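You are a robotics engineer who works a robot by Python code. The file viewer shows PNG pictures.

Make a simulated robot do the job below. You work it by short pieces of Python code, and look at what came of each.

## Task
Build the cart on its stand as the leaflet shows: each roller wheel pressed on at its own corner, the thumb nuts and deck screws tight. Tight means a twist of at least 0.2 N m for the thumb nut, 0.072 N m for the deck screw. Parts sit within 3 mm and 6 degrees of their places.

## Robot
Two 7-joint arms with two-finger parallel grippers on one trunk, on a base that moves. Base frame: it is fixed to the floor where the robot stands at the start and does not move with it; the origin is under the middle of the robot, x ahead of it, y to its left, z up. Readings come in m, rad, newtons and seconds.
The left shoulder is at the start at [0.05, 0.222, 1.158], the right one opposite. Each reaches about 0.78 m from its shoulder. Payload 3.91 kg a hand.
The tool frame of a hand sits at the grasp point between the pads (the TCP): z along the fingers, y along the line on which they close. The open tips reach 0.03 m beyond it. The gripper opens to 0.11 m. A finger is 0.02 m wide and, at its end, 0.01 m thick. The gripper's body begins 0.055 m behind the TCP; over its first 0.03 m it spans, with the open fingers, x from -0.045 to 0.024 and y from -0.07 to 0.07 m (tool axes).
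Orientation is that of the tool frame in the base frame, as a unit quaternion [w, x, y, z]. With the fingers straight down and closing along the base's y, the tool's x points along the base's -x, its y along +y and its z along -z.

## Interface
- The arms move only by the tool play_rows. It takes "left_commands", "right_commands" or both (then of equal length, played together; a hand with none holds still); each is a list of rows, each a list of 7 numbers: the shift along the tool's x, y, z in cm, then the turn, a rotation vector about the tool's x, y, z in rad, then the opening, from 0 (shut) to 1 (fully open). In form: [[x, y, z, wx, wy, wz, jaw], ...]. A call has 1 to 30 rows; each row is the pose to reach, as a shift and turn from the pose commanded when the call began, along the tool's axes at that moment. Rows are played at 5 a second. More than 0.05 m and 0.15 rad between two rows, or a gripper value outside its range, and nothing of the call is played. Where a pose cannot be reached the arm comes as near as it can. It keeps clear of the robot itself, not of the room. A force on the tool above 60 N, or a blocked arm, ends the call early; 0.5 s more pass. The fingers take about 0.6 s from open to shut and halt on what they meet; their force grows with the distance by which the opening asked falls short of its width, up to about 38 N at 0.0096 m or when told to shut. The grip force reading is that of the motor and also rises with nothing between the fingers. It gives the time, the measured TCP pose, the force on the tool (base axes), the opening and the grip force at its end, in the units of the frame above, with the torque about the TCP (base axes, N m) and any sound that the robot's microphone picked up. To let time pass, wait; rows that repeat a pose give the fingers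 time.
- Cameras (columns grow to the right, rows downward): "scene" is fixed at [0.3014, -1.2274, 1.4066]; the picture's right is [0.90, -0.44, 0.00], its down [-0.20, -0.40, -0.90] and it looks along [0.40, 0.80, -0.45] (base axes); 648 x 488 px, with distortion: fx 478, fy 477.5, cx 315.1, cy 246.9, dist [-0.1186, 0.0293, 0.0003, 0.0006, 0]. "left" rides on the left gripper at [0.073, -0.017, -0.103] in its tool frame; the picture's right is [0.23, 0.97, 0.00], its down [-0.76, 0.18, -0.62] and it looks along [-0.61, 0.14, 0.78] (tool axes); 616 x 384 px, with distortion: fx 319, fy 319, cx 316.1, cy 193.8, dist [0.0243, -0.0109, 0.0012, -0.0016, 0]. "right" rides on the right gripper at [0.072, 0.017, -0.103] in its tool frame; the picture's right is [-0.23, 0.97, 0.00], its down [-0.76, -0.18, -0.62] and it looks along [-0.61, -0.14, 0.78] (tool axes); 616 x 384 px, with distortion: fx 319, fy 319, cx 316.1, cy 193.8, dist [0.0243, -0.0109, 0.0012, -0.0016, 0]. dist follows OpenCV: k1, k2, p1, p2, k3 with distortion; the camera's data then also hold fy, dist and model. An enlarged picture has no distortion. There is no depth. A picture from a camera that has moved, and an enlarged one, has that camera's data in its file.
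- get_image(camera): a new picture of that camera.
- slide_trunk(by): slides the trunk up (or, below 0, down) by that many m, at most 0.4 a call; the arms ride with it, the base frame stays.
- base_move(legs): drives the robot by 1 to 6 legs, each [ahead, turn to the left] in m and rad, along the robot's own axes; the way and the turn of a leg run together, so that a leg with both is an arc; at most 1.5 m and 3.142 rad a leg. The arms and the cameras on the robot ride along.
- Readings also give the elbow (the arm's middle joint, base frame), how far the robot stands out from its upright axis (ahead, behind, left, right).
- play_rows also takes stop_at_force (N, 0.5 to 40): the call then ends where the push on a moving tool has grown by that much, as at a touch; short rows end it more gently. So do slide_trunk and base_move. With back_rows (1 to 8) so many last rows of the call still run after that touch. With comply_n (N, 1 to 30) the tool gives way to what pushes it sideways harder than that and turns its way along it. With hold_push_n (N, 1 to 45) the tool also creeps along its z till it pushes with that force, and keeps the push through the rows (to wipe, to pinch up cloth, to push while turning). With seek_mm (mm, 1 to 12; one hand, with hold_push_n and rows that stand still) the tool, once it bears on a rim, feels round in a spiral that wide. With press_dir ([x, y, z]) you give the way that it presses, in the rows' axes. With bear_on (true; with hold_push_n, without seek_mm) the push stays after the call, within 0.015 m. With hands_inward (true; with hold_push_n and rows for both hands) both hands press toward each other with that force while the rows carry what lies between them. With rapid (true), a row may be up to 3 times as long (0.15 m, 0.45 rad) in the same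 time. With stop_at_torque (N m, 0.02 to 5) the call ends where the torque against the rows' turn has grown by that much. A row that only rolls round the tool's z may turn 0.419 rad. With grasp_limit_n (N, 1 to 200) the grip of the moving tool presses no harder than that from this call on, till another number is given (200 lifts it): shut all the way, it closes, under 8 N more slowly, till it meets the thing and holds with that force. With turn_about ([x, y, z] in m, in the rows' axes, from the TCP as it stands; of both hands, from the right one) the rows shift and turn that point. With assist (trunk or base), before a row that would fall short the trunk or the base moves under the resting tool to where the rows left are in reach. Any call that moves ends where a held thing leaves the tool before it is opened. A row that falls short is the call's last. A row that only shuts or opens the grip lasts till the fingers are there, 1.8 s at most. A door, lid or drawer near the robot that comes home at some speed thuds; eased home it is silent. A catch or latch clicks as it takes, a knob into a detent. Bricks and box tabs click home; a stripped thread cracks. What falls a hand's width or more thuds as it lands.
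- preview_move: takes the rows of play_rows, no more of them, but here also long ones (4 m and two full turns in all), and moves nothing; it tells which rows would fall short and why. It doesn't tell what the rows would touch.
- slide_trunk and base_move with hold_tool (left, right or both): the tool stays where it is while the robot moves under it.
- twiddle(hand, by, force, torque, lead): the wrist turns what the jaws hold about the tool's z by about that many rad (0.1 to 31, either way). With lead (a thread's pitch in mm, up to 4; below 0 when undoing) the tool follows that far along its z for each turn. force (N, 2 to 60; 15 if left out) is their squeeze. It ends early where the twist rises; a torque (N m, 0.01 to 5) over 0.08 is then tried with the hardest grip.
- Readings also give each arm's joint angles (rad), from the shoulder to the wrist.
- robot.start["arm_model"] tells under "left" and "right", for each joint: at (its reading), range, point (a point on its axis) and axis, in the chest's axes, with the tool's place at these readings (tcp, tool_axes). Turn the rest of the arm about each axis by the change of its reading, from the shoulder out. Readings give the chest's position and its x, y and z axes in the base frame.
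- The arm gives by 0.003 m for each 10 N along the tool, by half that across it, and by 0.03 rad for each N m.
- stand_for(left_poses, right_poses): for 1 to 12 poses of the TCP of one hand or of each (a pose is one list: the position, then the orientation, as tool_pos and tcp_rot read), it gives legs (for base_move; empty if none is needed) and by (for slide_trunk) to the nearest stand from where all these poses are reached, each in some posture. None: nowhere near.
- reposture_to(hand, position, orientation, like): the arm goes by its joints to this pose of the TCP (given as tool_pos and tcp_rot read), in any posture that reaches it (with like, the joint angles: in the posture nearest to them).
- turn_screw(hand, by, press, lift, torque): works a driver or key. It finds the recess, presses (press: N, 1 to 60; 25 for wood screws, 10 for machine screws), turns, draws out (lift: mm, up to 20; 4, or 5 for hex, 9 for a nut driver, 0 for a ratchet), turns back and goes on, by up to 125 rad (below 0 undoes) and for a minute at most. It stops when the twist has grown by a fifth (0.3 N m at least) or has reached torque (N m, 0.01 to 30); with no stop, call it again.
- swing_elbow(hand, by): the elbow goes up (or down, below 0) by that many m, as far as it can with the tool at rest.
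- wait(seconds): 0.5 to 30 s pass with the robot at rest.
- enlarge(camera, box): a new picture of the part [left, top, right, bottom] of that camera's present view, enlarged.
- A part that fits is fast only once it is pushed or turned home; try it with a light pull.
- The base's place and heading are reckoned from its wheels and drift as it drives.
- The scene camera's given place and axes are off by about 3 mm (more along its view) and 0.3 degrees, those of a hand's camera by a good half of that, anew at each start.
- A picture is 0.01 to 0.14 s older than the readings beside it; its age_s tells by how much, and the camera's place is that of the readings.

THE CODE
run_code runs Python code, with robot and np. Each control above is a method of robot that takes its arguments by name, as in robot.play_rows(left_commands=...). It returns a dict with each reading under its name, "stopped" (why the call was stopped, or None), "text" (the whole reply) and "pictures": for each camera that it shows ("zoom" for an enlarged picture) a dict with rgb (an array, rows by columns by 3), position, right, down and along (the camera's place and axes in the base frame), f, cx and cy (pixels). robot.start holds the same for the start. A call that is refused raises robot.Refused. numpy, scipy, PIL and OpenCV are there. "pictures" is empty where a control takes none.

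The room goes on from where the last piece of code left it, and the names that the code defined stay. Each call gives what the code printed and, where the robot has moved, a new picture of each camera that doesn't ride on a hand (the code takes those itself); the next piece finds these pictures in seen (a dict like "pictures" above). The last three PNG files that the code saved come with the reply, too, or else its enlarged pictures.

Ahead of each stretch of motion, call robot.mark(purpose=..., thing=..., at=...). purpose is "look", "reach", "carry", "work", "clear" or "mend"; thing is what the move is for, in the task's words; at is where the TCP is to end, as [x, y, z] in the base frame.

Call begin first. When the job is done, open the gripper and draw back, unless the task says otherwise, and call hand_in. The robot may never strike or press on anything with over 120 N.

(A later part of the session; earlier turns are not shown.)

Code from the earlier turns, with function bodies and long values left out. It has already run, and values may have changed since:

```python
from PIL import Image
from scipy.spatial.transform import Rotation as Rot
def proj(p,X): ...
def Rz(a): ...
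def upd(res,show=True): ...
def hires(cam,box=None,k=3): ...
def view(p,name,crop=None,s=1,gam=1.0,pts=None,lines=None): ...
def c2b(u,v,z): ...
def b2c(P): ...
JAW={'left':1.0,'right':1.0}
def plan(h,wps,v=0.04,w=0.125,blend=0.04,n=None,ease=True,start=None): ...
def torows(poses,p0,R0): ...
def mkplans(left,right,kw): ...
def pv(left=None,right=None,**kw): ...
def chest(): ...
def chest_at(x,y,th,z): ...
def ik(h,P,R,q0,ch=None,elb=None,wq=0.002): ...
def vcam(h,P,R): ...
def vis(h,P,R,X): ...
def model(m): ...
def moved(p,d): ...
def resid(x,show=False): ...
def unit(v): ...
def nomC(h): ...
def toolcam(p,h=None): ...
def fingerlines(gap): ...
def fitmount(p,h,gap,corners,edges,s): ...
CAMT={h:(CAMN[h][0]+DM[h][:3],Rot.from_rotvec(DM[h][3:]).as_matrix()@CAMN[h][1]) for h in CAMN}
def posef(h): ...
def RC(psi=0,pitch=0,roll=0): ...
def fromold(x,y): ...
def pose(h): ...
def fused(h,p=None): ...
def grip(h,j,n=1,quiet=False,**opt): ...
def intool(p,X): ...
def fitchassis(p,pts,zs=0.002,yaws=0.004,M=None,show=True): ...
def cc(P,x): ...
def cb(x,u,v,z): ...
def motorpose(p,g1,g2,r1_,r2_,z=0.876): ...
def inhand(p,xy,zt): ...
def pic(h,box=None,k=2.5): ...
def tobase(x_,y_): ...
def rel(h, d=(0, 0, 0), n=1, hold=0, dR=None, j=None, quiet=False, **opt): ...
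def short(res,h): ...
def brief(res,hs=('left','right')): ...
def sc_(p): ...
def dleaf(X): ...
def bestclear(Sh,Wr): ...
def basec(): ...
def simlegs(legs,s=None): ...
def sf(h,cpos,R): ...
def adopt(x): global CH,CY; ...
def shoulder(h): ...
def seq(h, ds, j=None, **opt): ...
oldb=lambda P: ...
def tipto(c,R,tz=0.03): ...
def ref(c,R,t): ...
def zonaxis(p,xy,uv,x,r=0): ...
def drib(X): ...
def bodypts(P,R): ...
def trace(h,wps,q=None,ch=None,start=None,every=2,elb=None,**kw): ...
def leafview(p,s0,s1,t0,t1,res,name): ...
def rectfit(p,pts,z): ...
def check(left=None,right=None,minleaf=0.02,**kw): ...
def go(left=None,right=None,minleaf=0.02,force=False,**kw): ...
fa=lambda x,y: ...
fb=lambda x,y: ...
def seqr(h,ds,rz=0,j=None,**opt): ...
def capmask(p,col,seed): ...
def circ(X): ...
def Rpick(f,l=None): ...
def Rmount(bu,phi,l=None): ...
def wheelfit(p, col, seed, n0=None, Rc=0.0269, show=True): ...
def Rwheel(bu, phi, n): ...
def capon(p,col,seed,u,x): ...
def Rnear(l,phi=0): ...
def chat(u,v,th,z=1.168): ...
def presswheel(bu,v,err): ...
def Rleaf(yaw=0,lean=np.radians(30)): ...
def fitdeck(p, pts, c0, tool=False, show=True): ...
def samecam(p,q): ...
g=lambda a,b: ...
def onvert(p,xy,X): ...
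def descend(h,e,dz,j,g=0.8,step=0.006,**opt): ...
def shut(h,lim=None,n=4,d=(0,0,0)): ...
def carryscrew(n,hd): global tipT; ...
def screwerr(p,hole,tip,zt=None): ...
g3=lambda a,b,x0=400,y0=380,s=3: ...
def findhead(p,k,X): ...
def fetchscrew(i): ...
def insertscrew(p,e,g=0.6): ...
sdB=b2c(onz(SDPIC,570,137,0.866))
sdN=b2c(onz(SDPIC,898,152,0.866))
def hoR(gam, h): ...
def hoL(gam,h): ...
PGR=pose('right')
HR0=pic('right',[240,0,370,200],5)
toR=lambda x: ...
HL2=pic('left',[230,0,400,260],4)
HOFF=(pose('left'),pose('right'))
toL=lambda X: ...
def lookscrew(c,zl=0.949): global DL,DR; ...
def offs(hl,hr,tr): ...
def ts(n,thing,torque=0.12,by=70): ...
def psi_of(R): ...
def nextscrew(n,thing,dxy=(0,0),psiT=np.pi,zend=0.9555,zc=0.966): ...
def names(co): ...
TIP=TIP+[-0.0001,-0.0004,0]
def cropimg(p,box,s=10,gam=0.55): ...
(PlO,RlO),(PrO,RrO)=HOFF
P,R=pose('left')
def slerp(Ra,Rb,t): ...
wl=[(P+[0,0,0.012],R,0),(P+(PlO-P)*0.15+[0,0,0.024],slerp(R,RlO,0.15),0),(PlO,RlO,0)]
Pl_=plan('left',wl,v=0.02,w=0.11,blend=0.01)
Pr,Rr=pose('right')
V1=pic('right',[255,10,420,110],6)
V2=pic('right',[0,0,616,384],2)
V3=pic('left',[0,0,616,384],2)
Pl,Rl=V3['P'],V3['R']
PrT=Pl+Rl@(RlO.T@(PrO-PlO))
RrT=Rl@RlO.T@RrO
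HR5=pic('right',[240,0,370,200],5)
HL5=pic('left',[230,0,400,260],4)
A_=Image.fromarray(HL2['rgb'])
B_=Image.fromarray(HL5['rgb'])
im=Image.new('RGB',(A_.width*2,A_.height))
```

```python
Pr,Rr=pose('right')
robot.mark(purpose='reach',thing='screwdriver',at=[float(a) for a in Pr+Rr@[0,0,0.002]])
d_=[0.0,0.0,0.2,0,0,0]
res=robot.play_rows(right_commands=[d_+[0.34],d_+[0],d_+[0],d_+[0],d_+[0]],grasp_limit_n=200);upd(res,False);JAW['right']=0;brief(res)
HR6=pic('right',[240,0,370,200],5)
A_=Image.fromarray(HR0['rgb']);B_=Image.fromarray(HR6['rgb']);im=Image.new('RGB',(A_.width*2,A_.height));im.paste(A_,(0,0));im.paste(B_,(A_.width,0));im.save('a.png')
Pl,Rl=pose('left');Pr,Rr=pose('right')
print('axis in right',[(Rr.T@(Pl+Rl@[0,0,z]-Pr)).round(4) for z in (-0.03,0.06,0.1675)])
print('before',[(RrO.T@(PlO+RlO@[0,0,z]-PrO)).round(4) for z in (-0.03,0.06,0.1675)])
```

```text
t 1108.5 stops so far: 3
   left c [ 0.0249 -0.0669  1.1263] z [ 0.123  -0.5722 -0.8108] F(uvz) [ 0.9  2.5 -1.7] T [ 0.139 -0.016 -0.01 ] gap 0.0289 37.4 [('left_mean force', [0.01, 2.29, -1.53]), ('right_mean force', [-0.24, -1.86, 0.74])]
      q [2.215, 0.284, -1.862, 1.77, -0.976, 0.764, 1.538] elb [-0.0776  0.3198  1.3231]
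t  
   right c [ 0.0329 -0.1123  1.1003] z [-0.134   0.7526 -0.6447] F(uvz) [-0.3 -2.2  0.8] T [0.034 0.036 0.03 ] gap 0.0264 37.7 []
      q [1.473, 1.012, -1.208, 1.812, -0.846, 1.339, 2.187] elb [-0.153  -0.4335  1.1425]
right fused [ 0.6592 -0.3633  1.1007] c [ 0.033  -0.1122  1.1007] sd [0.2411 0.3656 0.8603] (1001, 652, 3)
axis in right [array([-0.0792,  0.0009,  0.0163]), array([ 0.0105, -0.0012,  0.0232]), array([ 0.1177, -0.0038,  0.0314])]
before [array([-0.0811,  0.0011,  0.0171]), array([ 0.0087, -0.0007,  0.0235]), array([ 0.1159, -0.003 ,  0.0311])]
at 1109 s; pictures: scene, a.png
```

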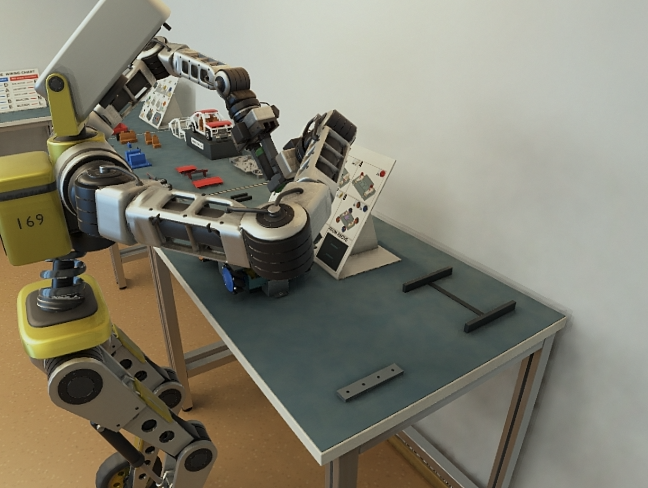

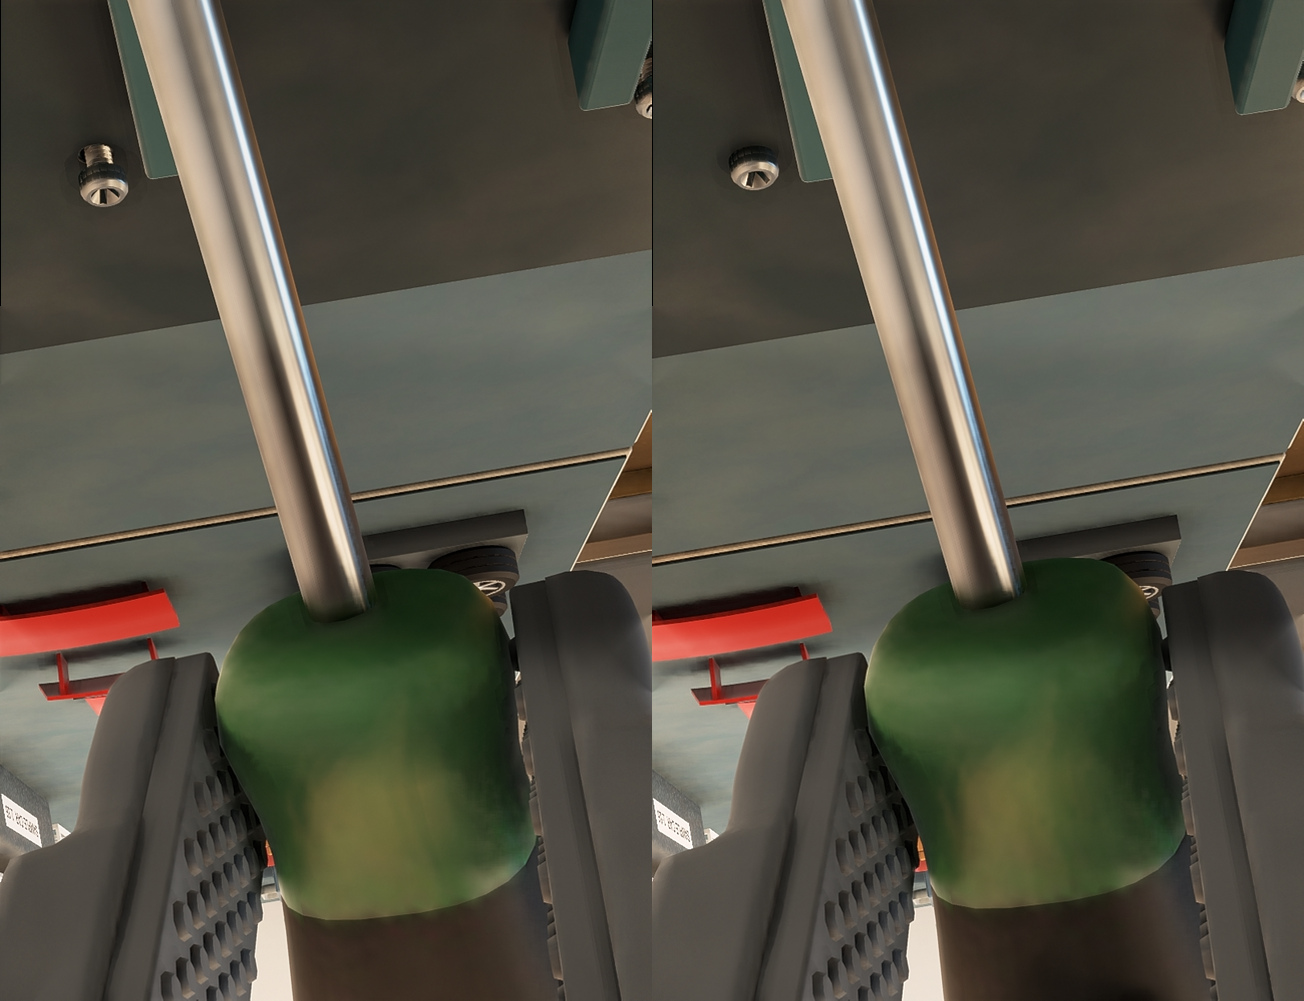

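```python
Pl,Rl=pose('left');Pr,Rr=pose('right')
Pl1=Pl-0.085*Rl[:,2]
PlE=c2b(-0.04,0.24,1.13);RlE=hoL(0.8,-1.5)@Rz(0.35)
t,C=CAMT['left'];cam=dict(V3);W=RlE@C;cam.update(position=PlE+RlE@t,right=W[:,0],down=W[:,1],along=W[:,2])
print(proj(cam,[c2b(u,0.13,0.89) for u in (-0.09,0.09)]+[c2b(u,v,0.94) for u in (-0.054,0.054) for v in (0.058,-0.058)]).round(0))
wl=[(Pl1,Rl,0.5),(c2b(-0.01,0.10,1.2),slerp(Rl,RlE,0.5),0.5),(PlE,RlE,0.6)]
trace('left',wl,every=3)
PG,RG=PGR;cg=b2c(PG);print(cg)
wr=[(c2b(0.05,-0.24,1.06),hoR(1.35,-0.6),0),(c2b(cg[0],cg[1],0.95),RG,0),(c2b(cg[0],cg[1],0.893),RG,0)]
trace('right',wr,every=3)
for a_,R_,_ in plan('right',wr,v=0.035,w=0.11)[::2]:
    tip=b2c(a_+R_@[0.118,0,0.031]);print(tip.round(3),'leaf %.3f'%dleaf(tip[None])[0],b2c(a_+R_@[-0.091,0,0.016]).round(3))
```

```text
[[ 467.  203.]
 [ 369. -239.]
 [ 615.  117.]
 [ 743.   77.]
 [ 595. -139.]
 [ 750. -140.]]
0 [ 0.022 -0.055  1.143] q [ 2.24  0.33 -1.84  1.78 -0.95  0.81  1.52] err 0.000 elb [-0.08  0.33  1.32] leaf: fore 0.354 body 0.254 cam 0.243 rib 0.261 lowz 1.156 maxu 0.046
3 [0.004 0.033 1.197] q [ 2.29  0.64 -1.74  1.91 -0.85  0.99  1.33] err 0.000 elb [-0.12  0.42  1.31] leaf: fore 0.399 body 0.295 cam 0.288 rib 0.296 lowz 1.206 maxu 0.024
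6 [-0.018  0.139  1.181] q [ 2.22  1.07 -1.68  2.1  -0.81  1.1   0.95] err 0.000 elb [-0.18  0.51  1.25] leaf: fore 0.403 body 0.299 cam 0.297 rib 0.293 lowz 1.180 maxu 0.008
9 [-0.038  0.229  1.136] q [ 2.11  1.43 -1.7   2.17 -0.77  1.24  0.53] err 0.000 elb [-0.25  0.55  1.18] leaf: fore 0.403 body 0.290 cam 0.294 rib 0.311 lowz 1.129 maxu -0.003
10 [-0.04  0.24  1.13] q [ 2.1   1.47 -1.71  2.17 -0.76  1.26  0.47] err 0.000 elb [-0.26  0.55  1.17] leaf: fore 0.404 body 0.290 cam 0.295 rib 0.316 lowz 1.122 maxu -0.005
[ 0.053  -0.3011  0.885 ]
0 [ 0.034 -0.121  1.098] q [ 1.49  1.   -1.21  1.78 -0.86  1.4   2.14] err 0.000 elb [-0.15 -0.43  1.14] leaf: fore 0.271 body 0.171 cam 0.233 rib 0.190 lowz 1.117 maxu 0.107
3 [ 0.04  -0.167  1.083] q [ 1.54  0.96 -1.24  1.67 -0.98  1.68  1.85] err 0.000 elb [-0.14 -0.42  1.15] leaf: fore 0.264 body 0.163 cam 0.226 rib 0.192 lowz 1.112 maxu 0.124
6 [ 0.046 -0.213  1.068] q [ 1.58  0.95 -1.27  1.64 -1.17  1.86  1.55] err 0.000 elb [-0.14 -0.42  1.16] leaf: fore 0.263 body 0.162 cam 0.222 rib 0.200 lowz 1.109 maxu 0.129
9 [ 0.05  -0.247  1.043] q [ 1.56  0.98 -1.3   1.69 -1.35  1.89  1.17] err 0.000 elb [-0.15 -0.43  1.15] leaf: fore 0.260 body 0.162 cam 0.207 rib 0.208 lowz 1.091 maxu 0.122
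12 [ 0.051 -0.268  1.009] q [ 1.5   1.04 -1.32  1.74 -1.47  1.82  0.77] err 0.000 elb [-0.16 -0.44  1.14] leaf: fore 0.257 body 0.164 cam 0.184 rib 0.222 lowz 1.059 maxu 0.113
15 [ 0.052 -0.288  0.974] q [ 1.43  1.11 -1.35  1.79 -1.58  1.71  0.37] err 0.000 elb [-0.18 -0.45  1.13] leaf: fore 0.257 body 0.171 cam 0.166 rib 0.245 lowz 1.027 maxu 0.101
18 [ 0.053 -0.301  0.907] q [ 1.3   1.15 -1.41  1.8  -1.7   1.51  0.08] err 0.000 elb [-0.19 -0.45  1.12] leaf: fore 0.242 body 0.160 cam 0.145 rib 0.270 lowz 0.961 maxu 0.100
19 [ 0.053 -0.301  0.893] q [ 1.28  1.14 -1.43  1.79 -1.72  1.47  0.08] err 0.000 elb [-0.19 -0.45  1.11] leaf: fore 0.237 body 0.154 cam 0.141 rib 0.272 lowz 0.948 maxu 0.100
[ 0.047 -0.174  0.99 ] leaf 0.150 [ 0.017 -0.048  1.155]
[ 0.068 -0.209  0.99 ] leaf 0.140 [ 0.006 -0.073  1.136]
[ 0.089 -0.24   0.992] leaf 0.139 [-0.006 -0.101  1.117]
[ 0.11  -0.267  0.996] leaf 0.144 [-0.015 -0.133  1.096]
[ 0.13  -0.286  0.998] leaf 0.149 [-0.024 -0.167  1.074]
[ 0.147 -0.292  0.992] leaf 0.145 [-0.032 -0.2    1.051]
[ 0.158 -0.287  0.98 ] leaf 0.133 [-0.038 -0.232  1.028]
[ 0.165 -0.275  0.965] leaf 0.118 [-0.041 -0.262  1.004]
[ 0.166 -0.262  0.949] leaf 0.104 [-0.039 -0.292  0.98 ]
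[ 0.162 -0.25   0.934] leaf 0.091 [-0.034 -0.321  0.956]
[ 0.154 -0.24   0.899] leaf 0.080 [-0.025 -0.348  0.914]
[ 0.154 -0.24   0.862] leaf 0.080 [-0.025 -0.348  0.877]
at 1109 s; pictures: none, as the robot has not moved
```

```python
PlE=c2b(-0.02,0.28,1.09);RlE=hoL(0.8,-1.5)@Rz(np.pi/2)
W=RlE@C;cam.update(position=PlE+RlE@t,right=W[:,0],down=W[:,1],along=W[:,2])
print(proj(cam,[c2b(u,0.13,0.89) for u in (-0.09,0.09)]).round(0))
robot.mark(purpose='clear',thing='screwdriver',at=[float(a) for a in Pl1])
rows=[[0,0,0,0,0,0,0.45],[0,0,0,0,0,0,0.48],[0,0,-0.8,0,0,0,0.48],[0,0,-2.8,0,0,0,0.48],[0,0,-5.2,0,0,0,0.48],[0,0,-7.4,0,0,0,0.48],[0,0,-9.0,0,0,0,0.48]]
res=robot.play_rows(left_commands=rows);upd(res,False);JAW['left']=0.48;brief(res)
HR7=pic('right',[240,0,370,200],5);view(HR7,'a.png')
Pl,Rl=pose('left')
wl=[(c2b(-0.005,0.10,1.2),slerp(Rl,RlE,0.35),0.55),(PlE,RlE,0.6)]
trace('left',wl,every=3);check(left=wl,right=wr,v=0.035,w=0.11)
```

```text
[[753. 187.]
 [426.  87.]]
t 1110.6 stops so far: 3
   left c [ 0.0136 -0.0137  1.2006] z [ 0.1241 -0.5714 -0.8112] F(uvz) [-0.8 -0.5  0.4] T [0.003 0.03  0.01 ] gap 0.0527 0.0 []
      q [2.307, 0.459, -1.752, 1.784, -0.853, 0.976, 1.461] elb [-0.103   0.3664  1.3356]
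t  
   right c [ 0.0336 -0.1114  1.0995] z [-0.1318  0.7517 -0.6462] F(uvz) [-0.4 -0.1  0.3] T [-0.03   0.003  0.03 ] gap 0.0264 38.3 []
      q [1.473, 1.012, -1.21, 1.813, -0.85, 1.335, 2.189] elb [-0.1555 -0.433   1.1415]
right fused [ 0.66   -0.3626  1.0996] c [ 0.0339 -0.1116  1.0996] sd [0.4595 0.4453 0.7076] (1001, 652, 3)
0 [ 0.011 -0.001  1.201] q [ 2.3   0.51 -1.74  1.82 -0.87  0.98  1.39] err 0.000 elb [-0.11  0.38  1.33] leaf: fore 0.398 body 0.292 cam 0.286 rib 0.303 lowz 1.212 maxu 0.032
3 [-0.     0.071  1.2  ] q [ 2.25  0.79 -1.66  1.98 -0.9   1.05  0.99] err 0.000 elb [-0.13  0.45  1.29] leaf: fore 0.408 body 0.292 cam 0.304 rib 0.287 lowz 1.200 maxu 0.030
6 [-0.008  0.136  1.178] q [ 2.14  1.05 -1.6   2.1  -0.9   1.12  0.49] err 0.000 elb [-0.17  0.5   1.24] leaf: fore 0.400 body 0.282 cam 0.313 rib 0.275 lowz 1.174 maxu 0.035
9 [-0.013  0.197  1.141] q [ 2.    1.29 -1.58  2.15 -0.87  1.17 -0.09] err 0.000 elb [-0.21  0.54  1.19] leaf: fore 0.386 body 0.269 cam 0.317 rib 0.269 lowz 1.137 maxu 0.038
12 [-0.018  0.258  1.104] q [ 1.89  1.48 -1.59  2.11 -0.82  1.25 -0.72] err 0.000 elb [-0.26  0.55  1.17] leaf: fore 0.382 body 0.258 cam 0.326 rib 0.279 lowz 1.106 maxu 0.034
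14 [-0.02  0.28  1.09] q [ 1.86  1.53 -1.61  2.07 -0.8   1.29 -0.95] err 0.000 elb [-0.28  0.55  1.16] leaf: fore 0.383 body 0.255 cam 0.331 rib 0.286 lowz 1.096 maxu 0.030
left end c [-0.02  0.28  1.09] box [-0.02  -0.005  1.09 ] [0.012 0.28  1.201] leaf min 0.255 (row 22) lowest 1.069 23 rows
right end c [ 0.053  -0.3011  0.893 ] box [ 0.035 -0.301  0.893] [ 0.053 -0.119  1.097] leaf min 0.141 (row 22) lowest 0.863 23 rows
at 1111 s; pictures: scene, a.png
```

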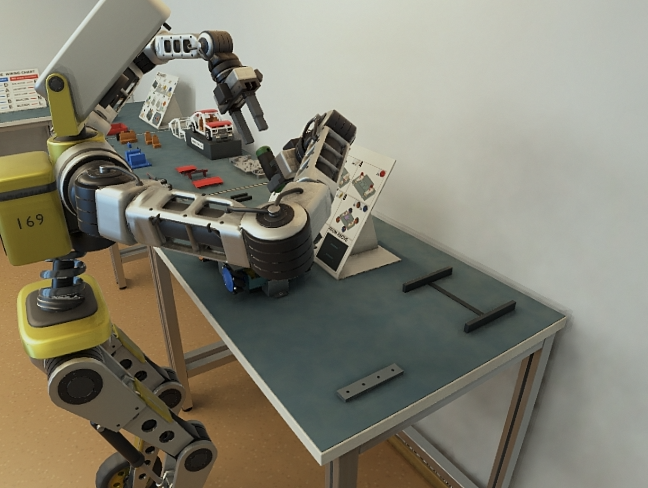

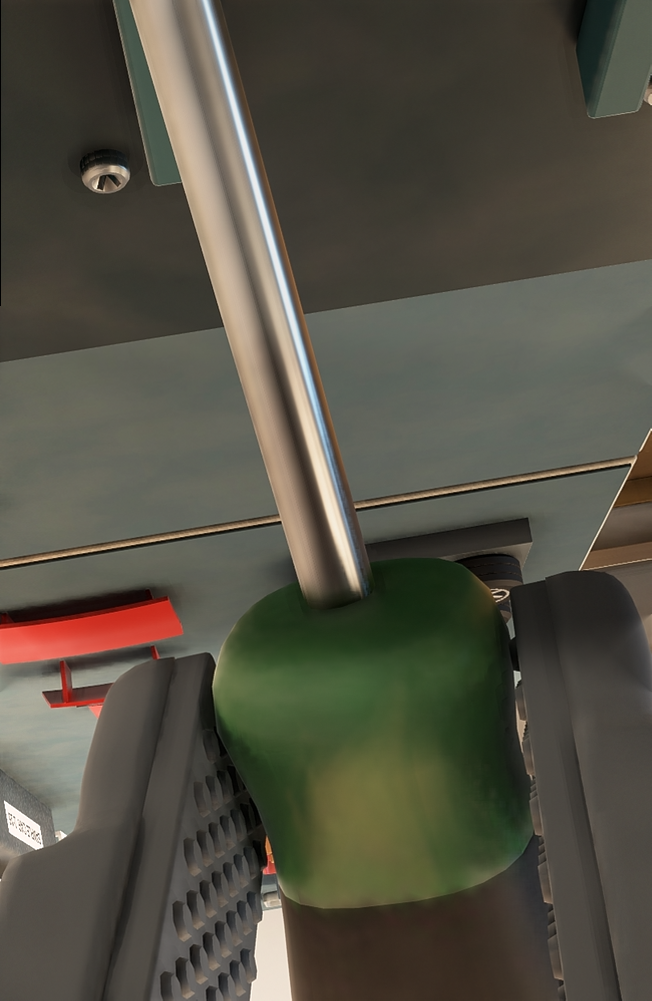

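```python
robot.mark(purpose='carry',thing='screwdriver',at=[float(a) for a in PG])
res=go(left=wl,right=wr,v=0.035,w=0.11)
c_=b2c(pose('right')[0]);dz=0.8835-c_[2]
res=descend('right',(cg[0]-c_[0],cg[1]-c_[1]),dz,0,g=0.6,step=0.003,stop_at_force=2.0)
p=pic('right',[0,0,616,384],2);view(p,'a.png')
FLV=pic('left',[0,0,616,384],2);view(FLV,'b.png',gam=0.8)
```

```text
left end c [-0.02  0.28  1.09] box [-0.02  -0.005  1.09 ] [0.012 0.28  1.201] leaf min 0.255 (row 22) lowest 1.069 23 rows
right end c [ 0.053  -0.3011  0.893 ] box [ 0.035 -0.301  0.893] [ 0.053 -0.119  1.097] leaf min 0.141 (row 22) lowest 0.863 23 rows
t 1115.9 stops so far: 3
   left c [-0.019   0.279   1.0899] z [ 0.0462 -0.7157 -0.6969] F(uvz) [-0.2  0.4 -0.8] T [ 0.021  0.008 -0.03 ] gap 0.0656 0.0 []
      q [1.813, 1.529, -1.578, 2.075, -0.805, 1.283, -0.951] elb [-0.2759  0.553   1.1638]
t  
   right c [ 0.0518 -0.3008  0.8917] z [ 0.0049 -0.0004 -1.    ] F(uvz) [ 0.2 -1.3 -0.2] T [-0.003 -0.03  -0.02 ] gap 0.0264 38.6 []
      q [1.297, 1.147, -1.466, 1.796, -1.716, 1.45, 0.087] elb [-0.1914 -0.4522  1.1191]
t 1117.4 stops so far: 3 | stopped in row 3 (right hand): the force on the tool changed by as much as was asked; the commanded pose now lies on the row's line, as far along as the tool got
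   right c [ 0.0529 -0.3008  0.8854] z [ 0.0037 -0.0005 -1.    ] F(uvz) [-0.7  0.1  0.9] T [0.022 0.018 0.01 ] gap 0.0264 38.4 []
right fused [ 0.7002 -0.5482  0.8858] c [ 0.0527 -0.3006  0.8858] sd [0.2916 0.3514 0.5083] (771, 1229, 3)
left fused [0.5625 0.0194 1.0901] c [-0.0196  0.279   1.0901] sd [1.0473 0.2648 0.5262] (771, 1229, 3)
at 1117 s; pictures: scene, a.png, b.png
```

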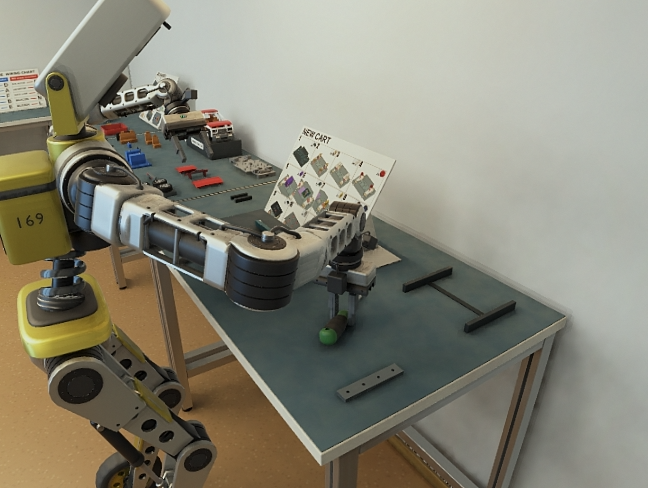

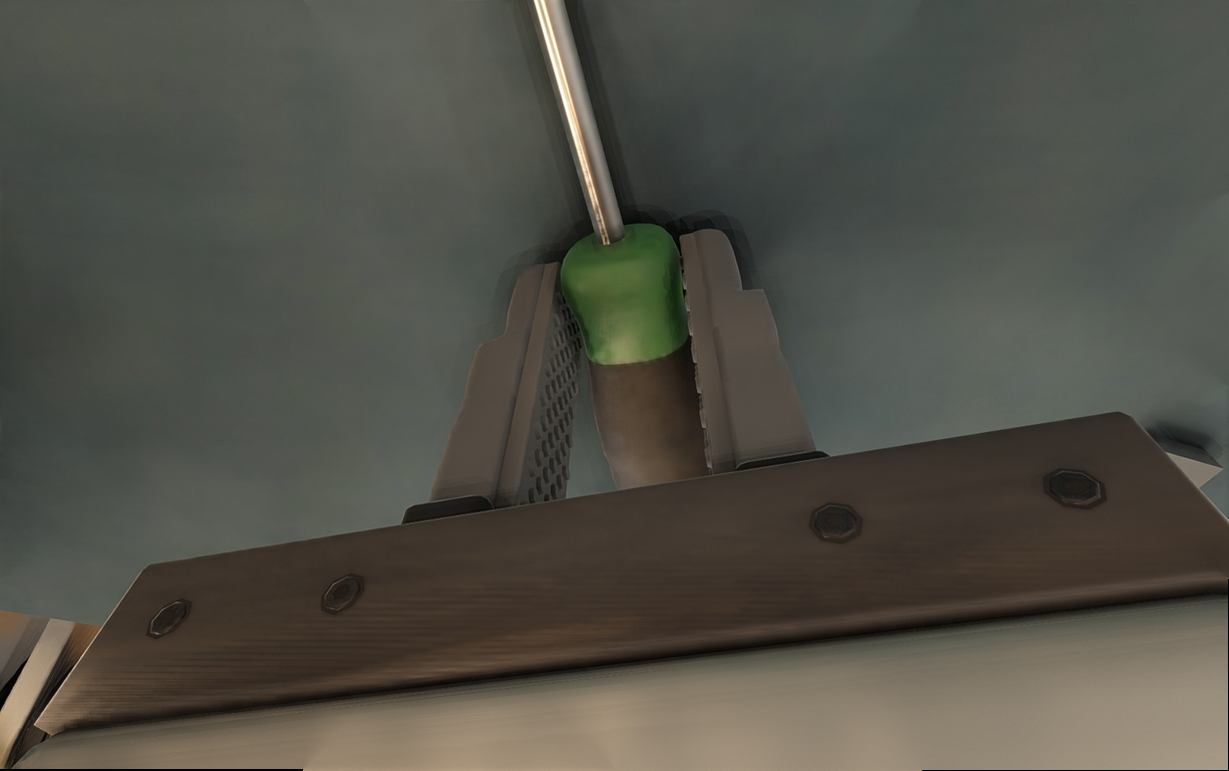

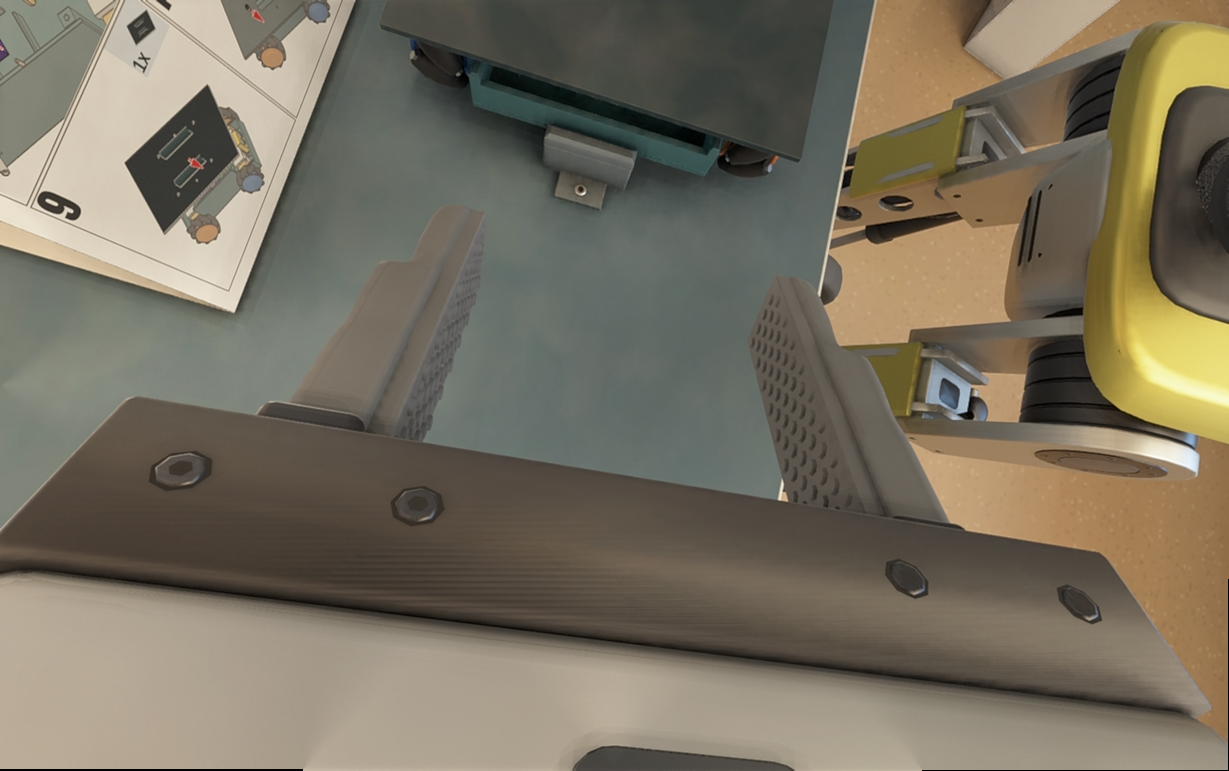

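```python
Pr,Rr=pose('right');c_=b2c(Pr)
PE=c2b(0.02,-0.34,1.06)
wr=[(c2b(c_[0],c_[1],0.94),Rr,0.55),(PE,Rr,0.7)]
check(right=wr)
robot.mark(purpose='clear',thing='screwdriver',at=[float(a) for a in PE])
res=robot.play_rows(right_commands=[[0,0,0,0,0,0,0.3],[0,0,0,0,0,0,0.45]]);upd(res,False);JAW['right']=0.45
res=go(right=wr,v=0.03)
FRV=pic('right',[0,0,616,384],2);view(FRV,'a.png',gam=0.8,pts=[c2b(*sdB),c2b(*sdN)])
FS=sc_(hires('scene',[150,100,480,400],3.5));view(FS,'b.png',gam=0.8)
```

```text
right end c [ 0.02 -0.34  1.06] box [ 0.02  -0.34   0.908] [ 0.053 -0.301  1.06 ] leaf min 0.145 (row 0) lowest 0.878 6 rows
right end c [ 0.02 -0.34  1.06] box [ 0.02  -0.34   0.901] [ 0.053 -0.301  1.06 ] leaf min 0.143 (row 0) lowest 0.871 8 rows
t 1120.4 stops so far: 3
   right c [ 0.0206 -0.3399  1.0602] z [ 0.0057  0.007  -1.    ] F(uvz) [ 0.3  0.4 -0.7] T [-0.012 -0.019 -0.01 ] gap 0.0773 0.0 []
      q [1.566, 1.278, -1.243, 1.841, -1.478, 1.874, 0.016] elb [-0.2211 -0.4696  1.1598]
right fused [ 0.6728 -0.5908  1.06  ] c [ 0.0207 -0.3398  1.06  ] sd [0.3866 0.4327 0.3439] (771, 1229, 3)
at 1120 s; pictures: scene, a.png, b.png
```

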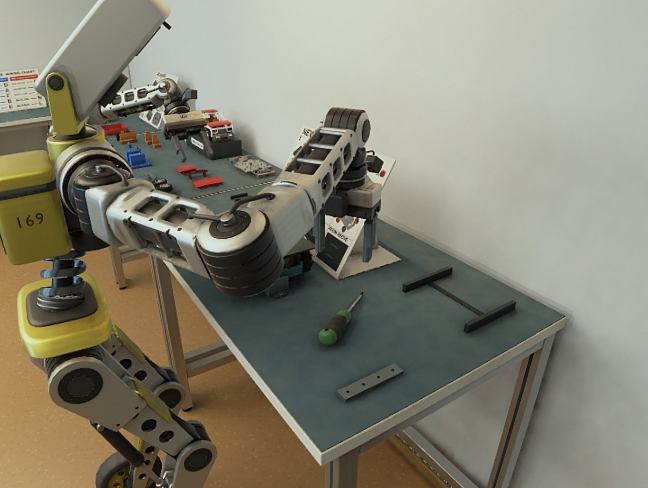

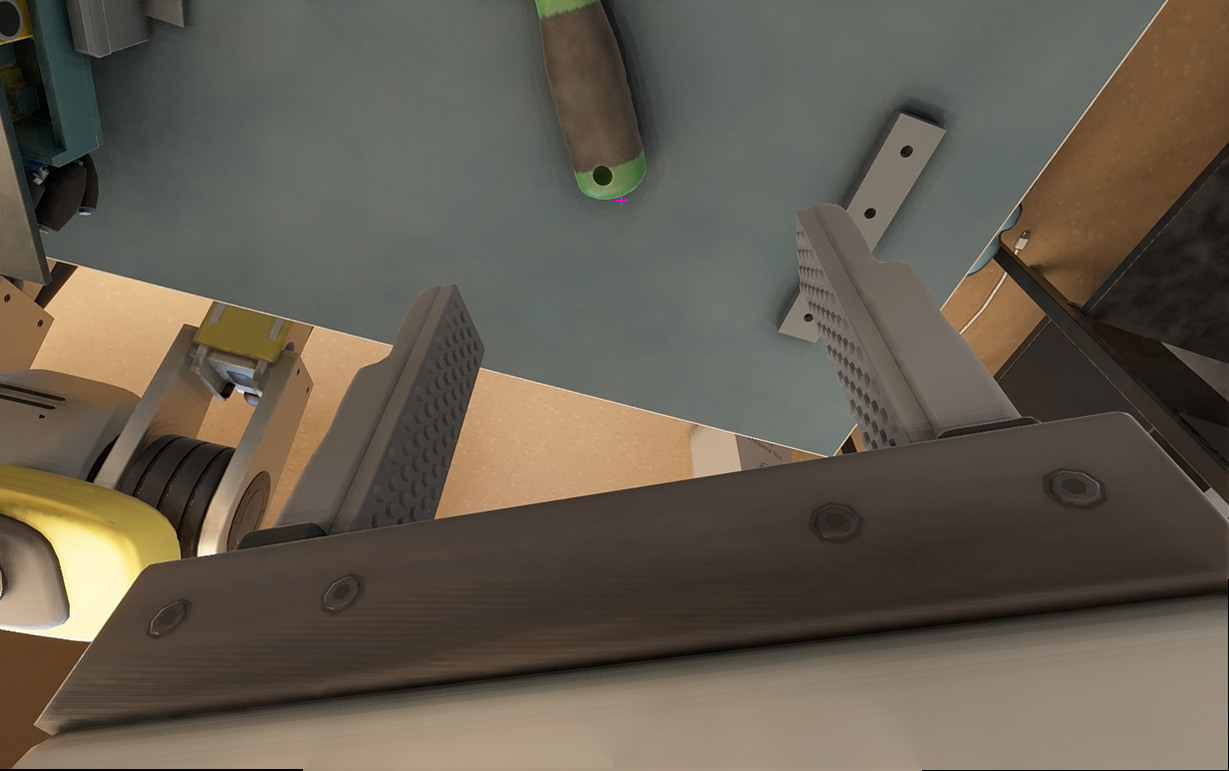

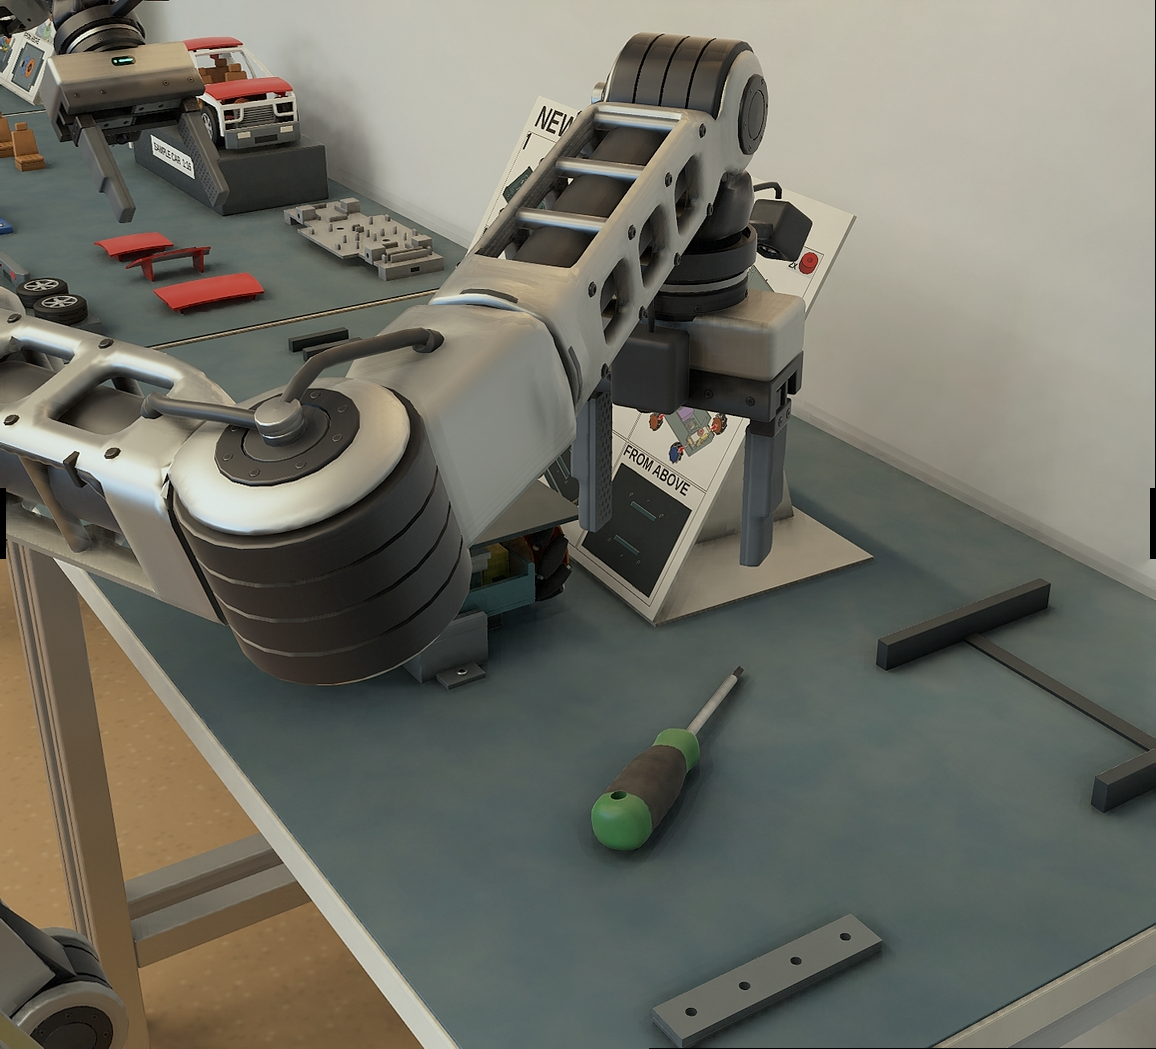

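```python
s0=robot.start['pictures']['scene']['rgb'];s1=robot.get_image(camera='scene')['pictures']['scene']['rgb']
box=(100,80,600,470)
A_=Image.fromarray(s0).crop(box).resize((1000,780),Image.LANCZOS);B_=Image.fromarray(s1).crop(box).resize((1000,780),Image.LANCZOS)
A_.save('a.png');B_.save('b.png');Image.blend(A_,B_,0.5).save('c.png')
```

```text
at 1120 s; pictures: a.png, b.png, c.png
```

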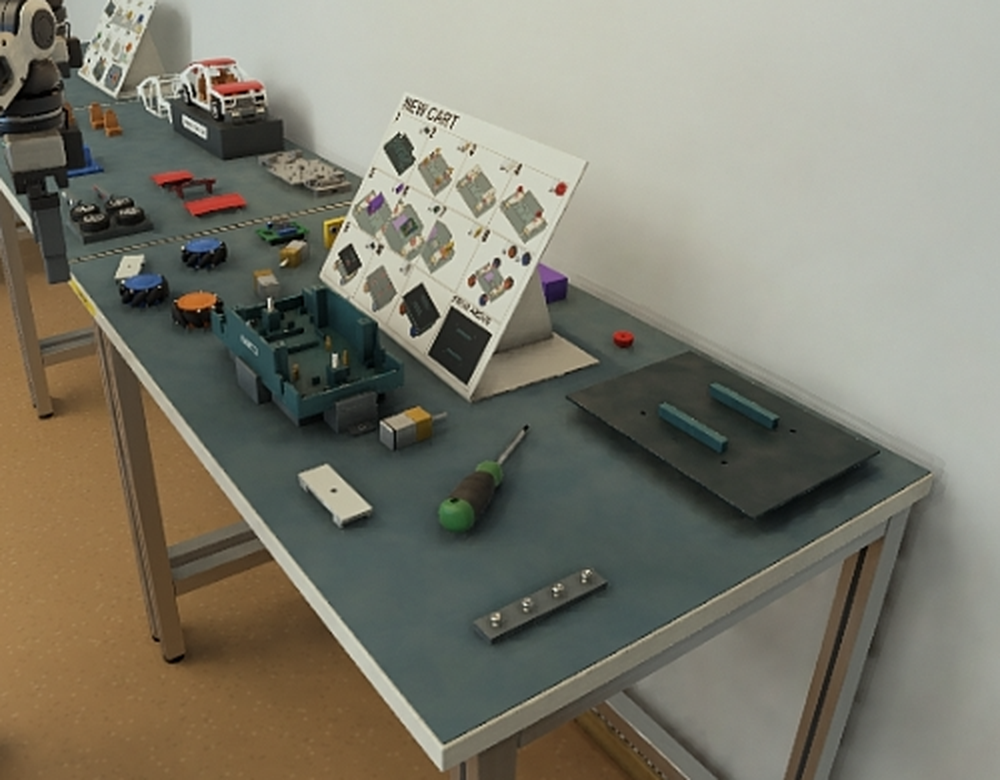

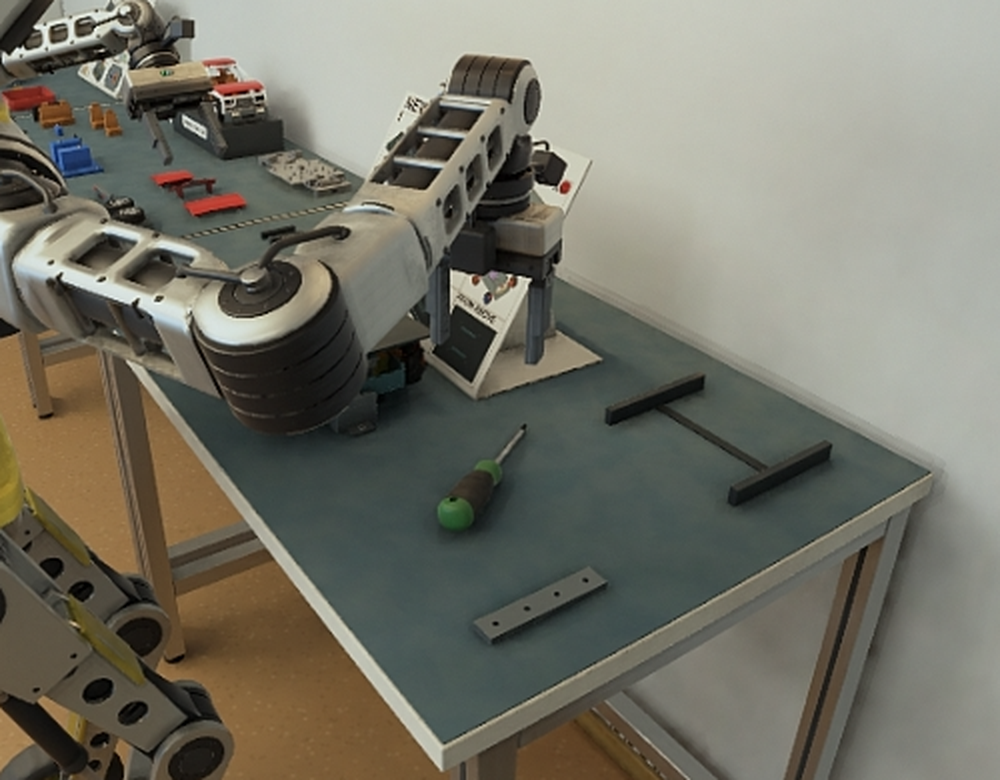

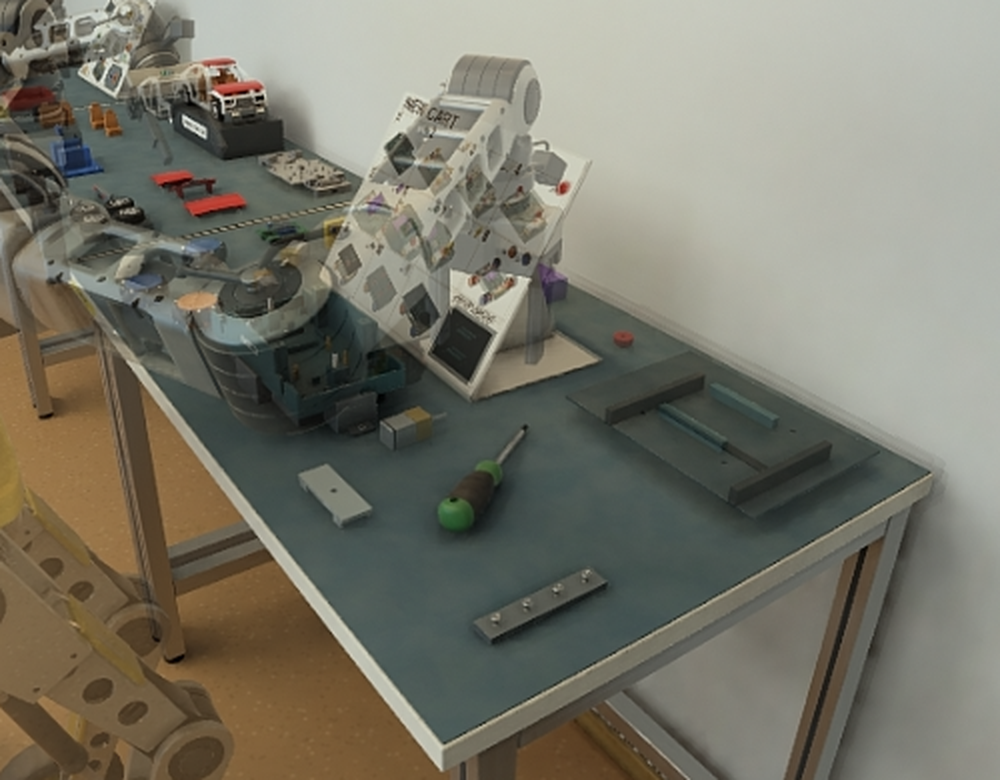

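Request:
hand_in()

```text
Handed in.
```

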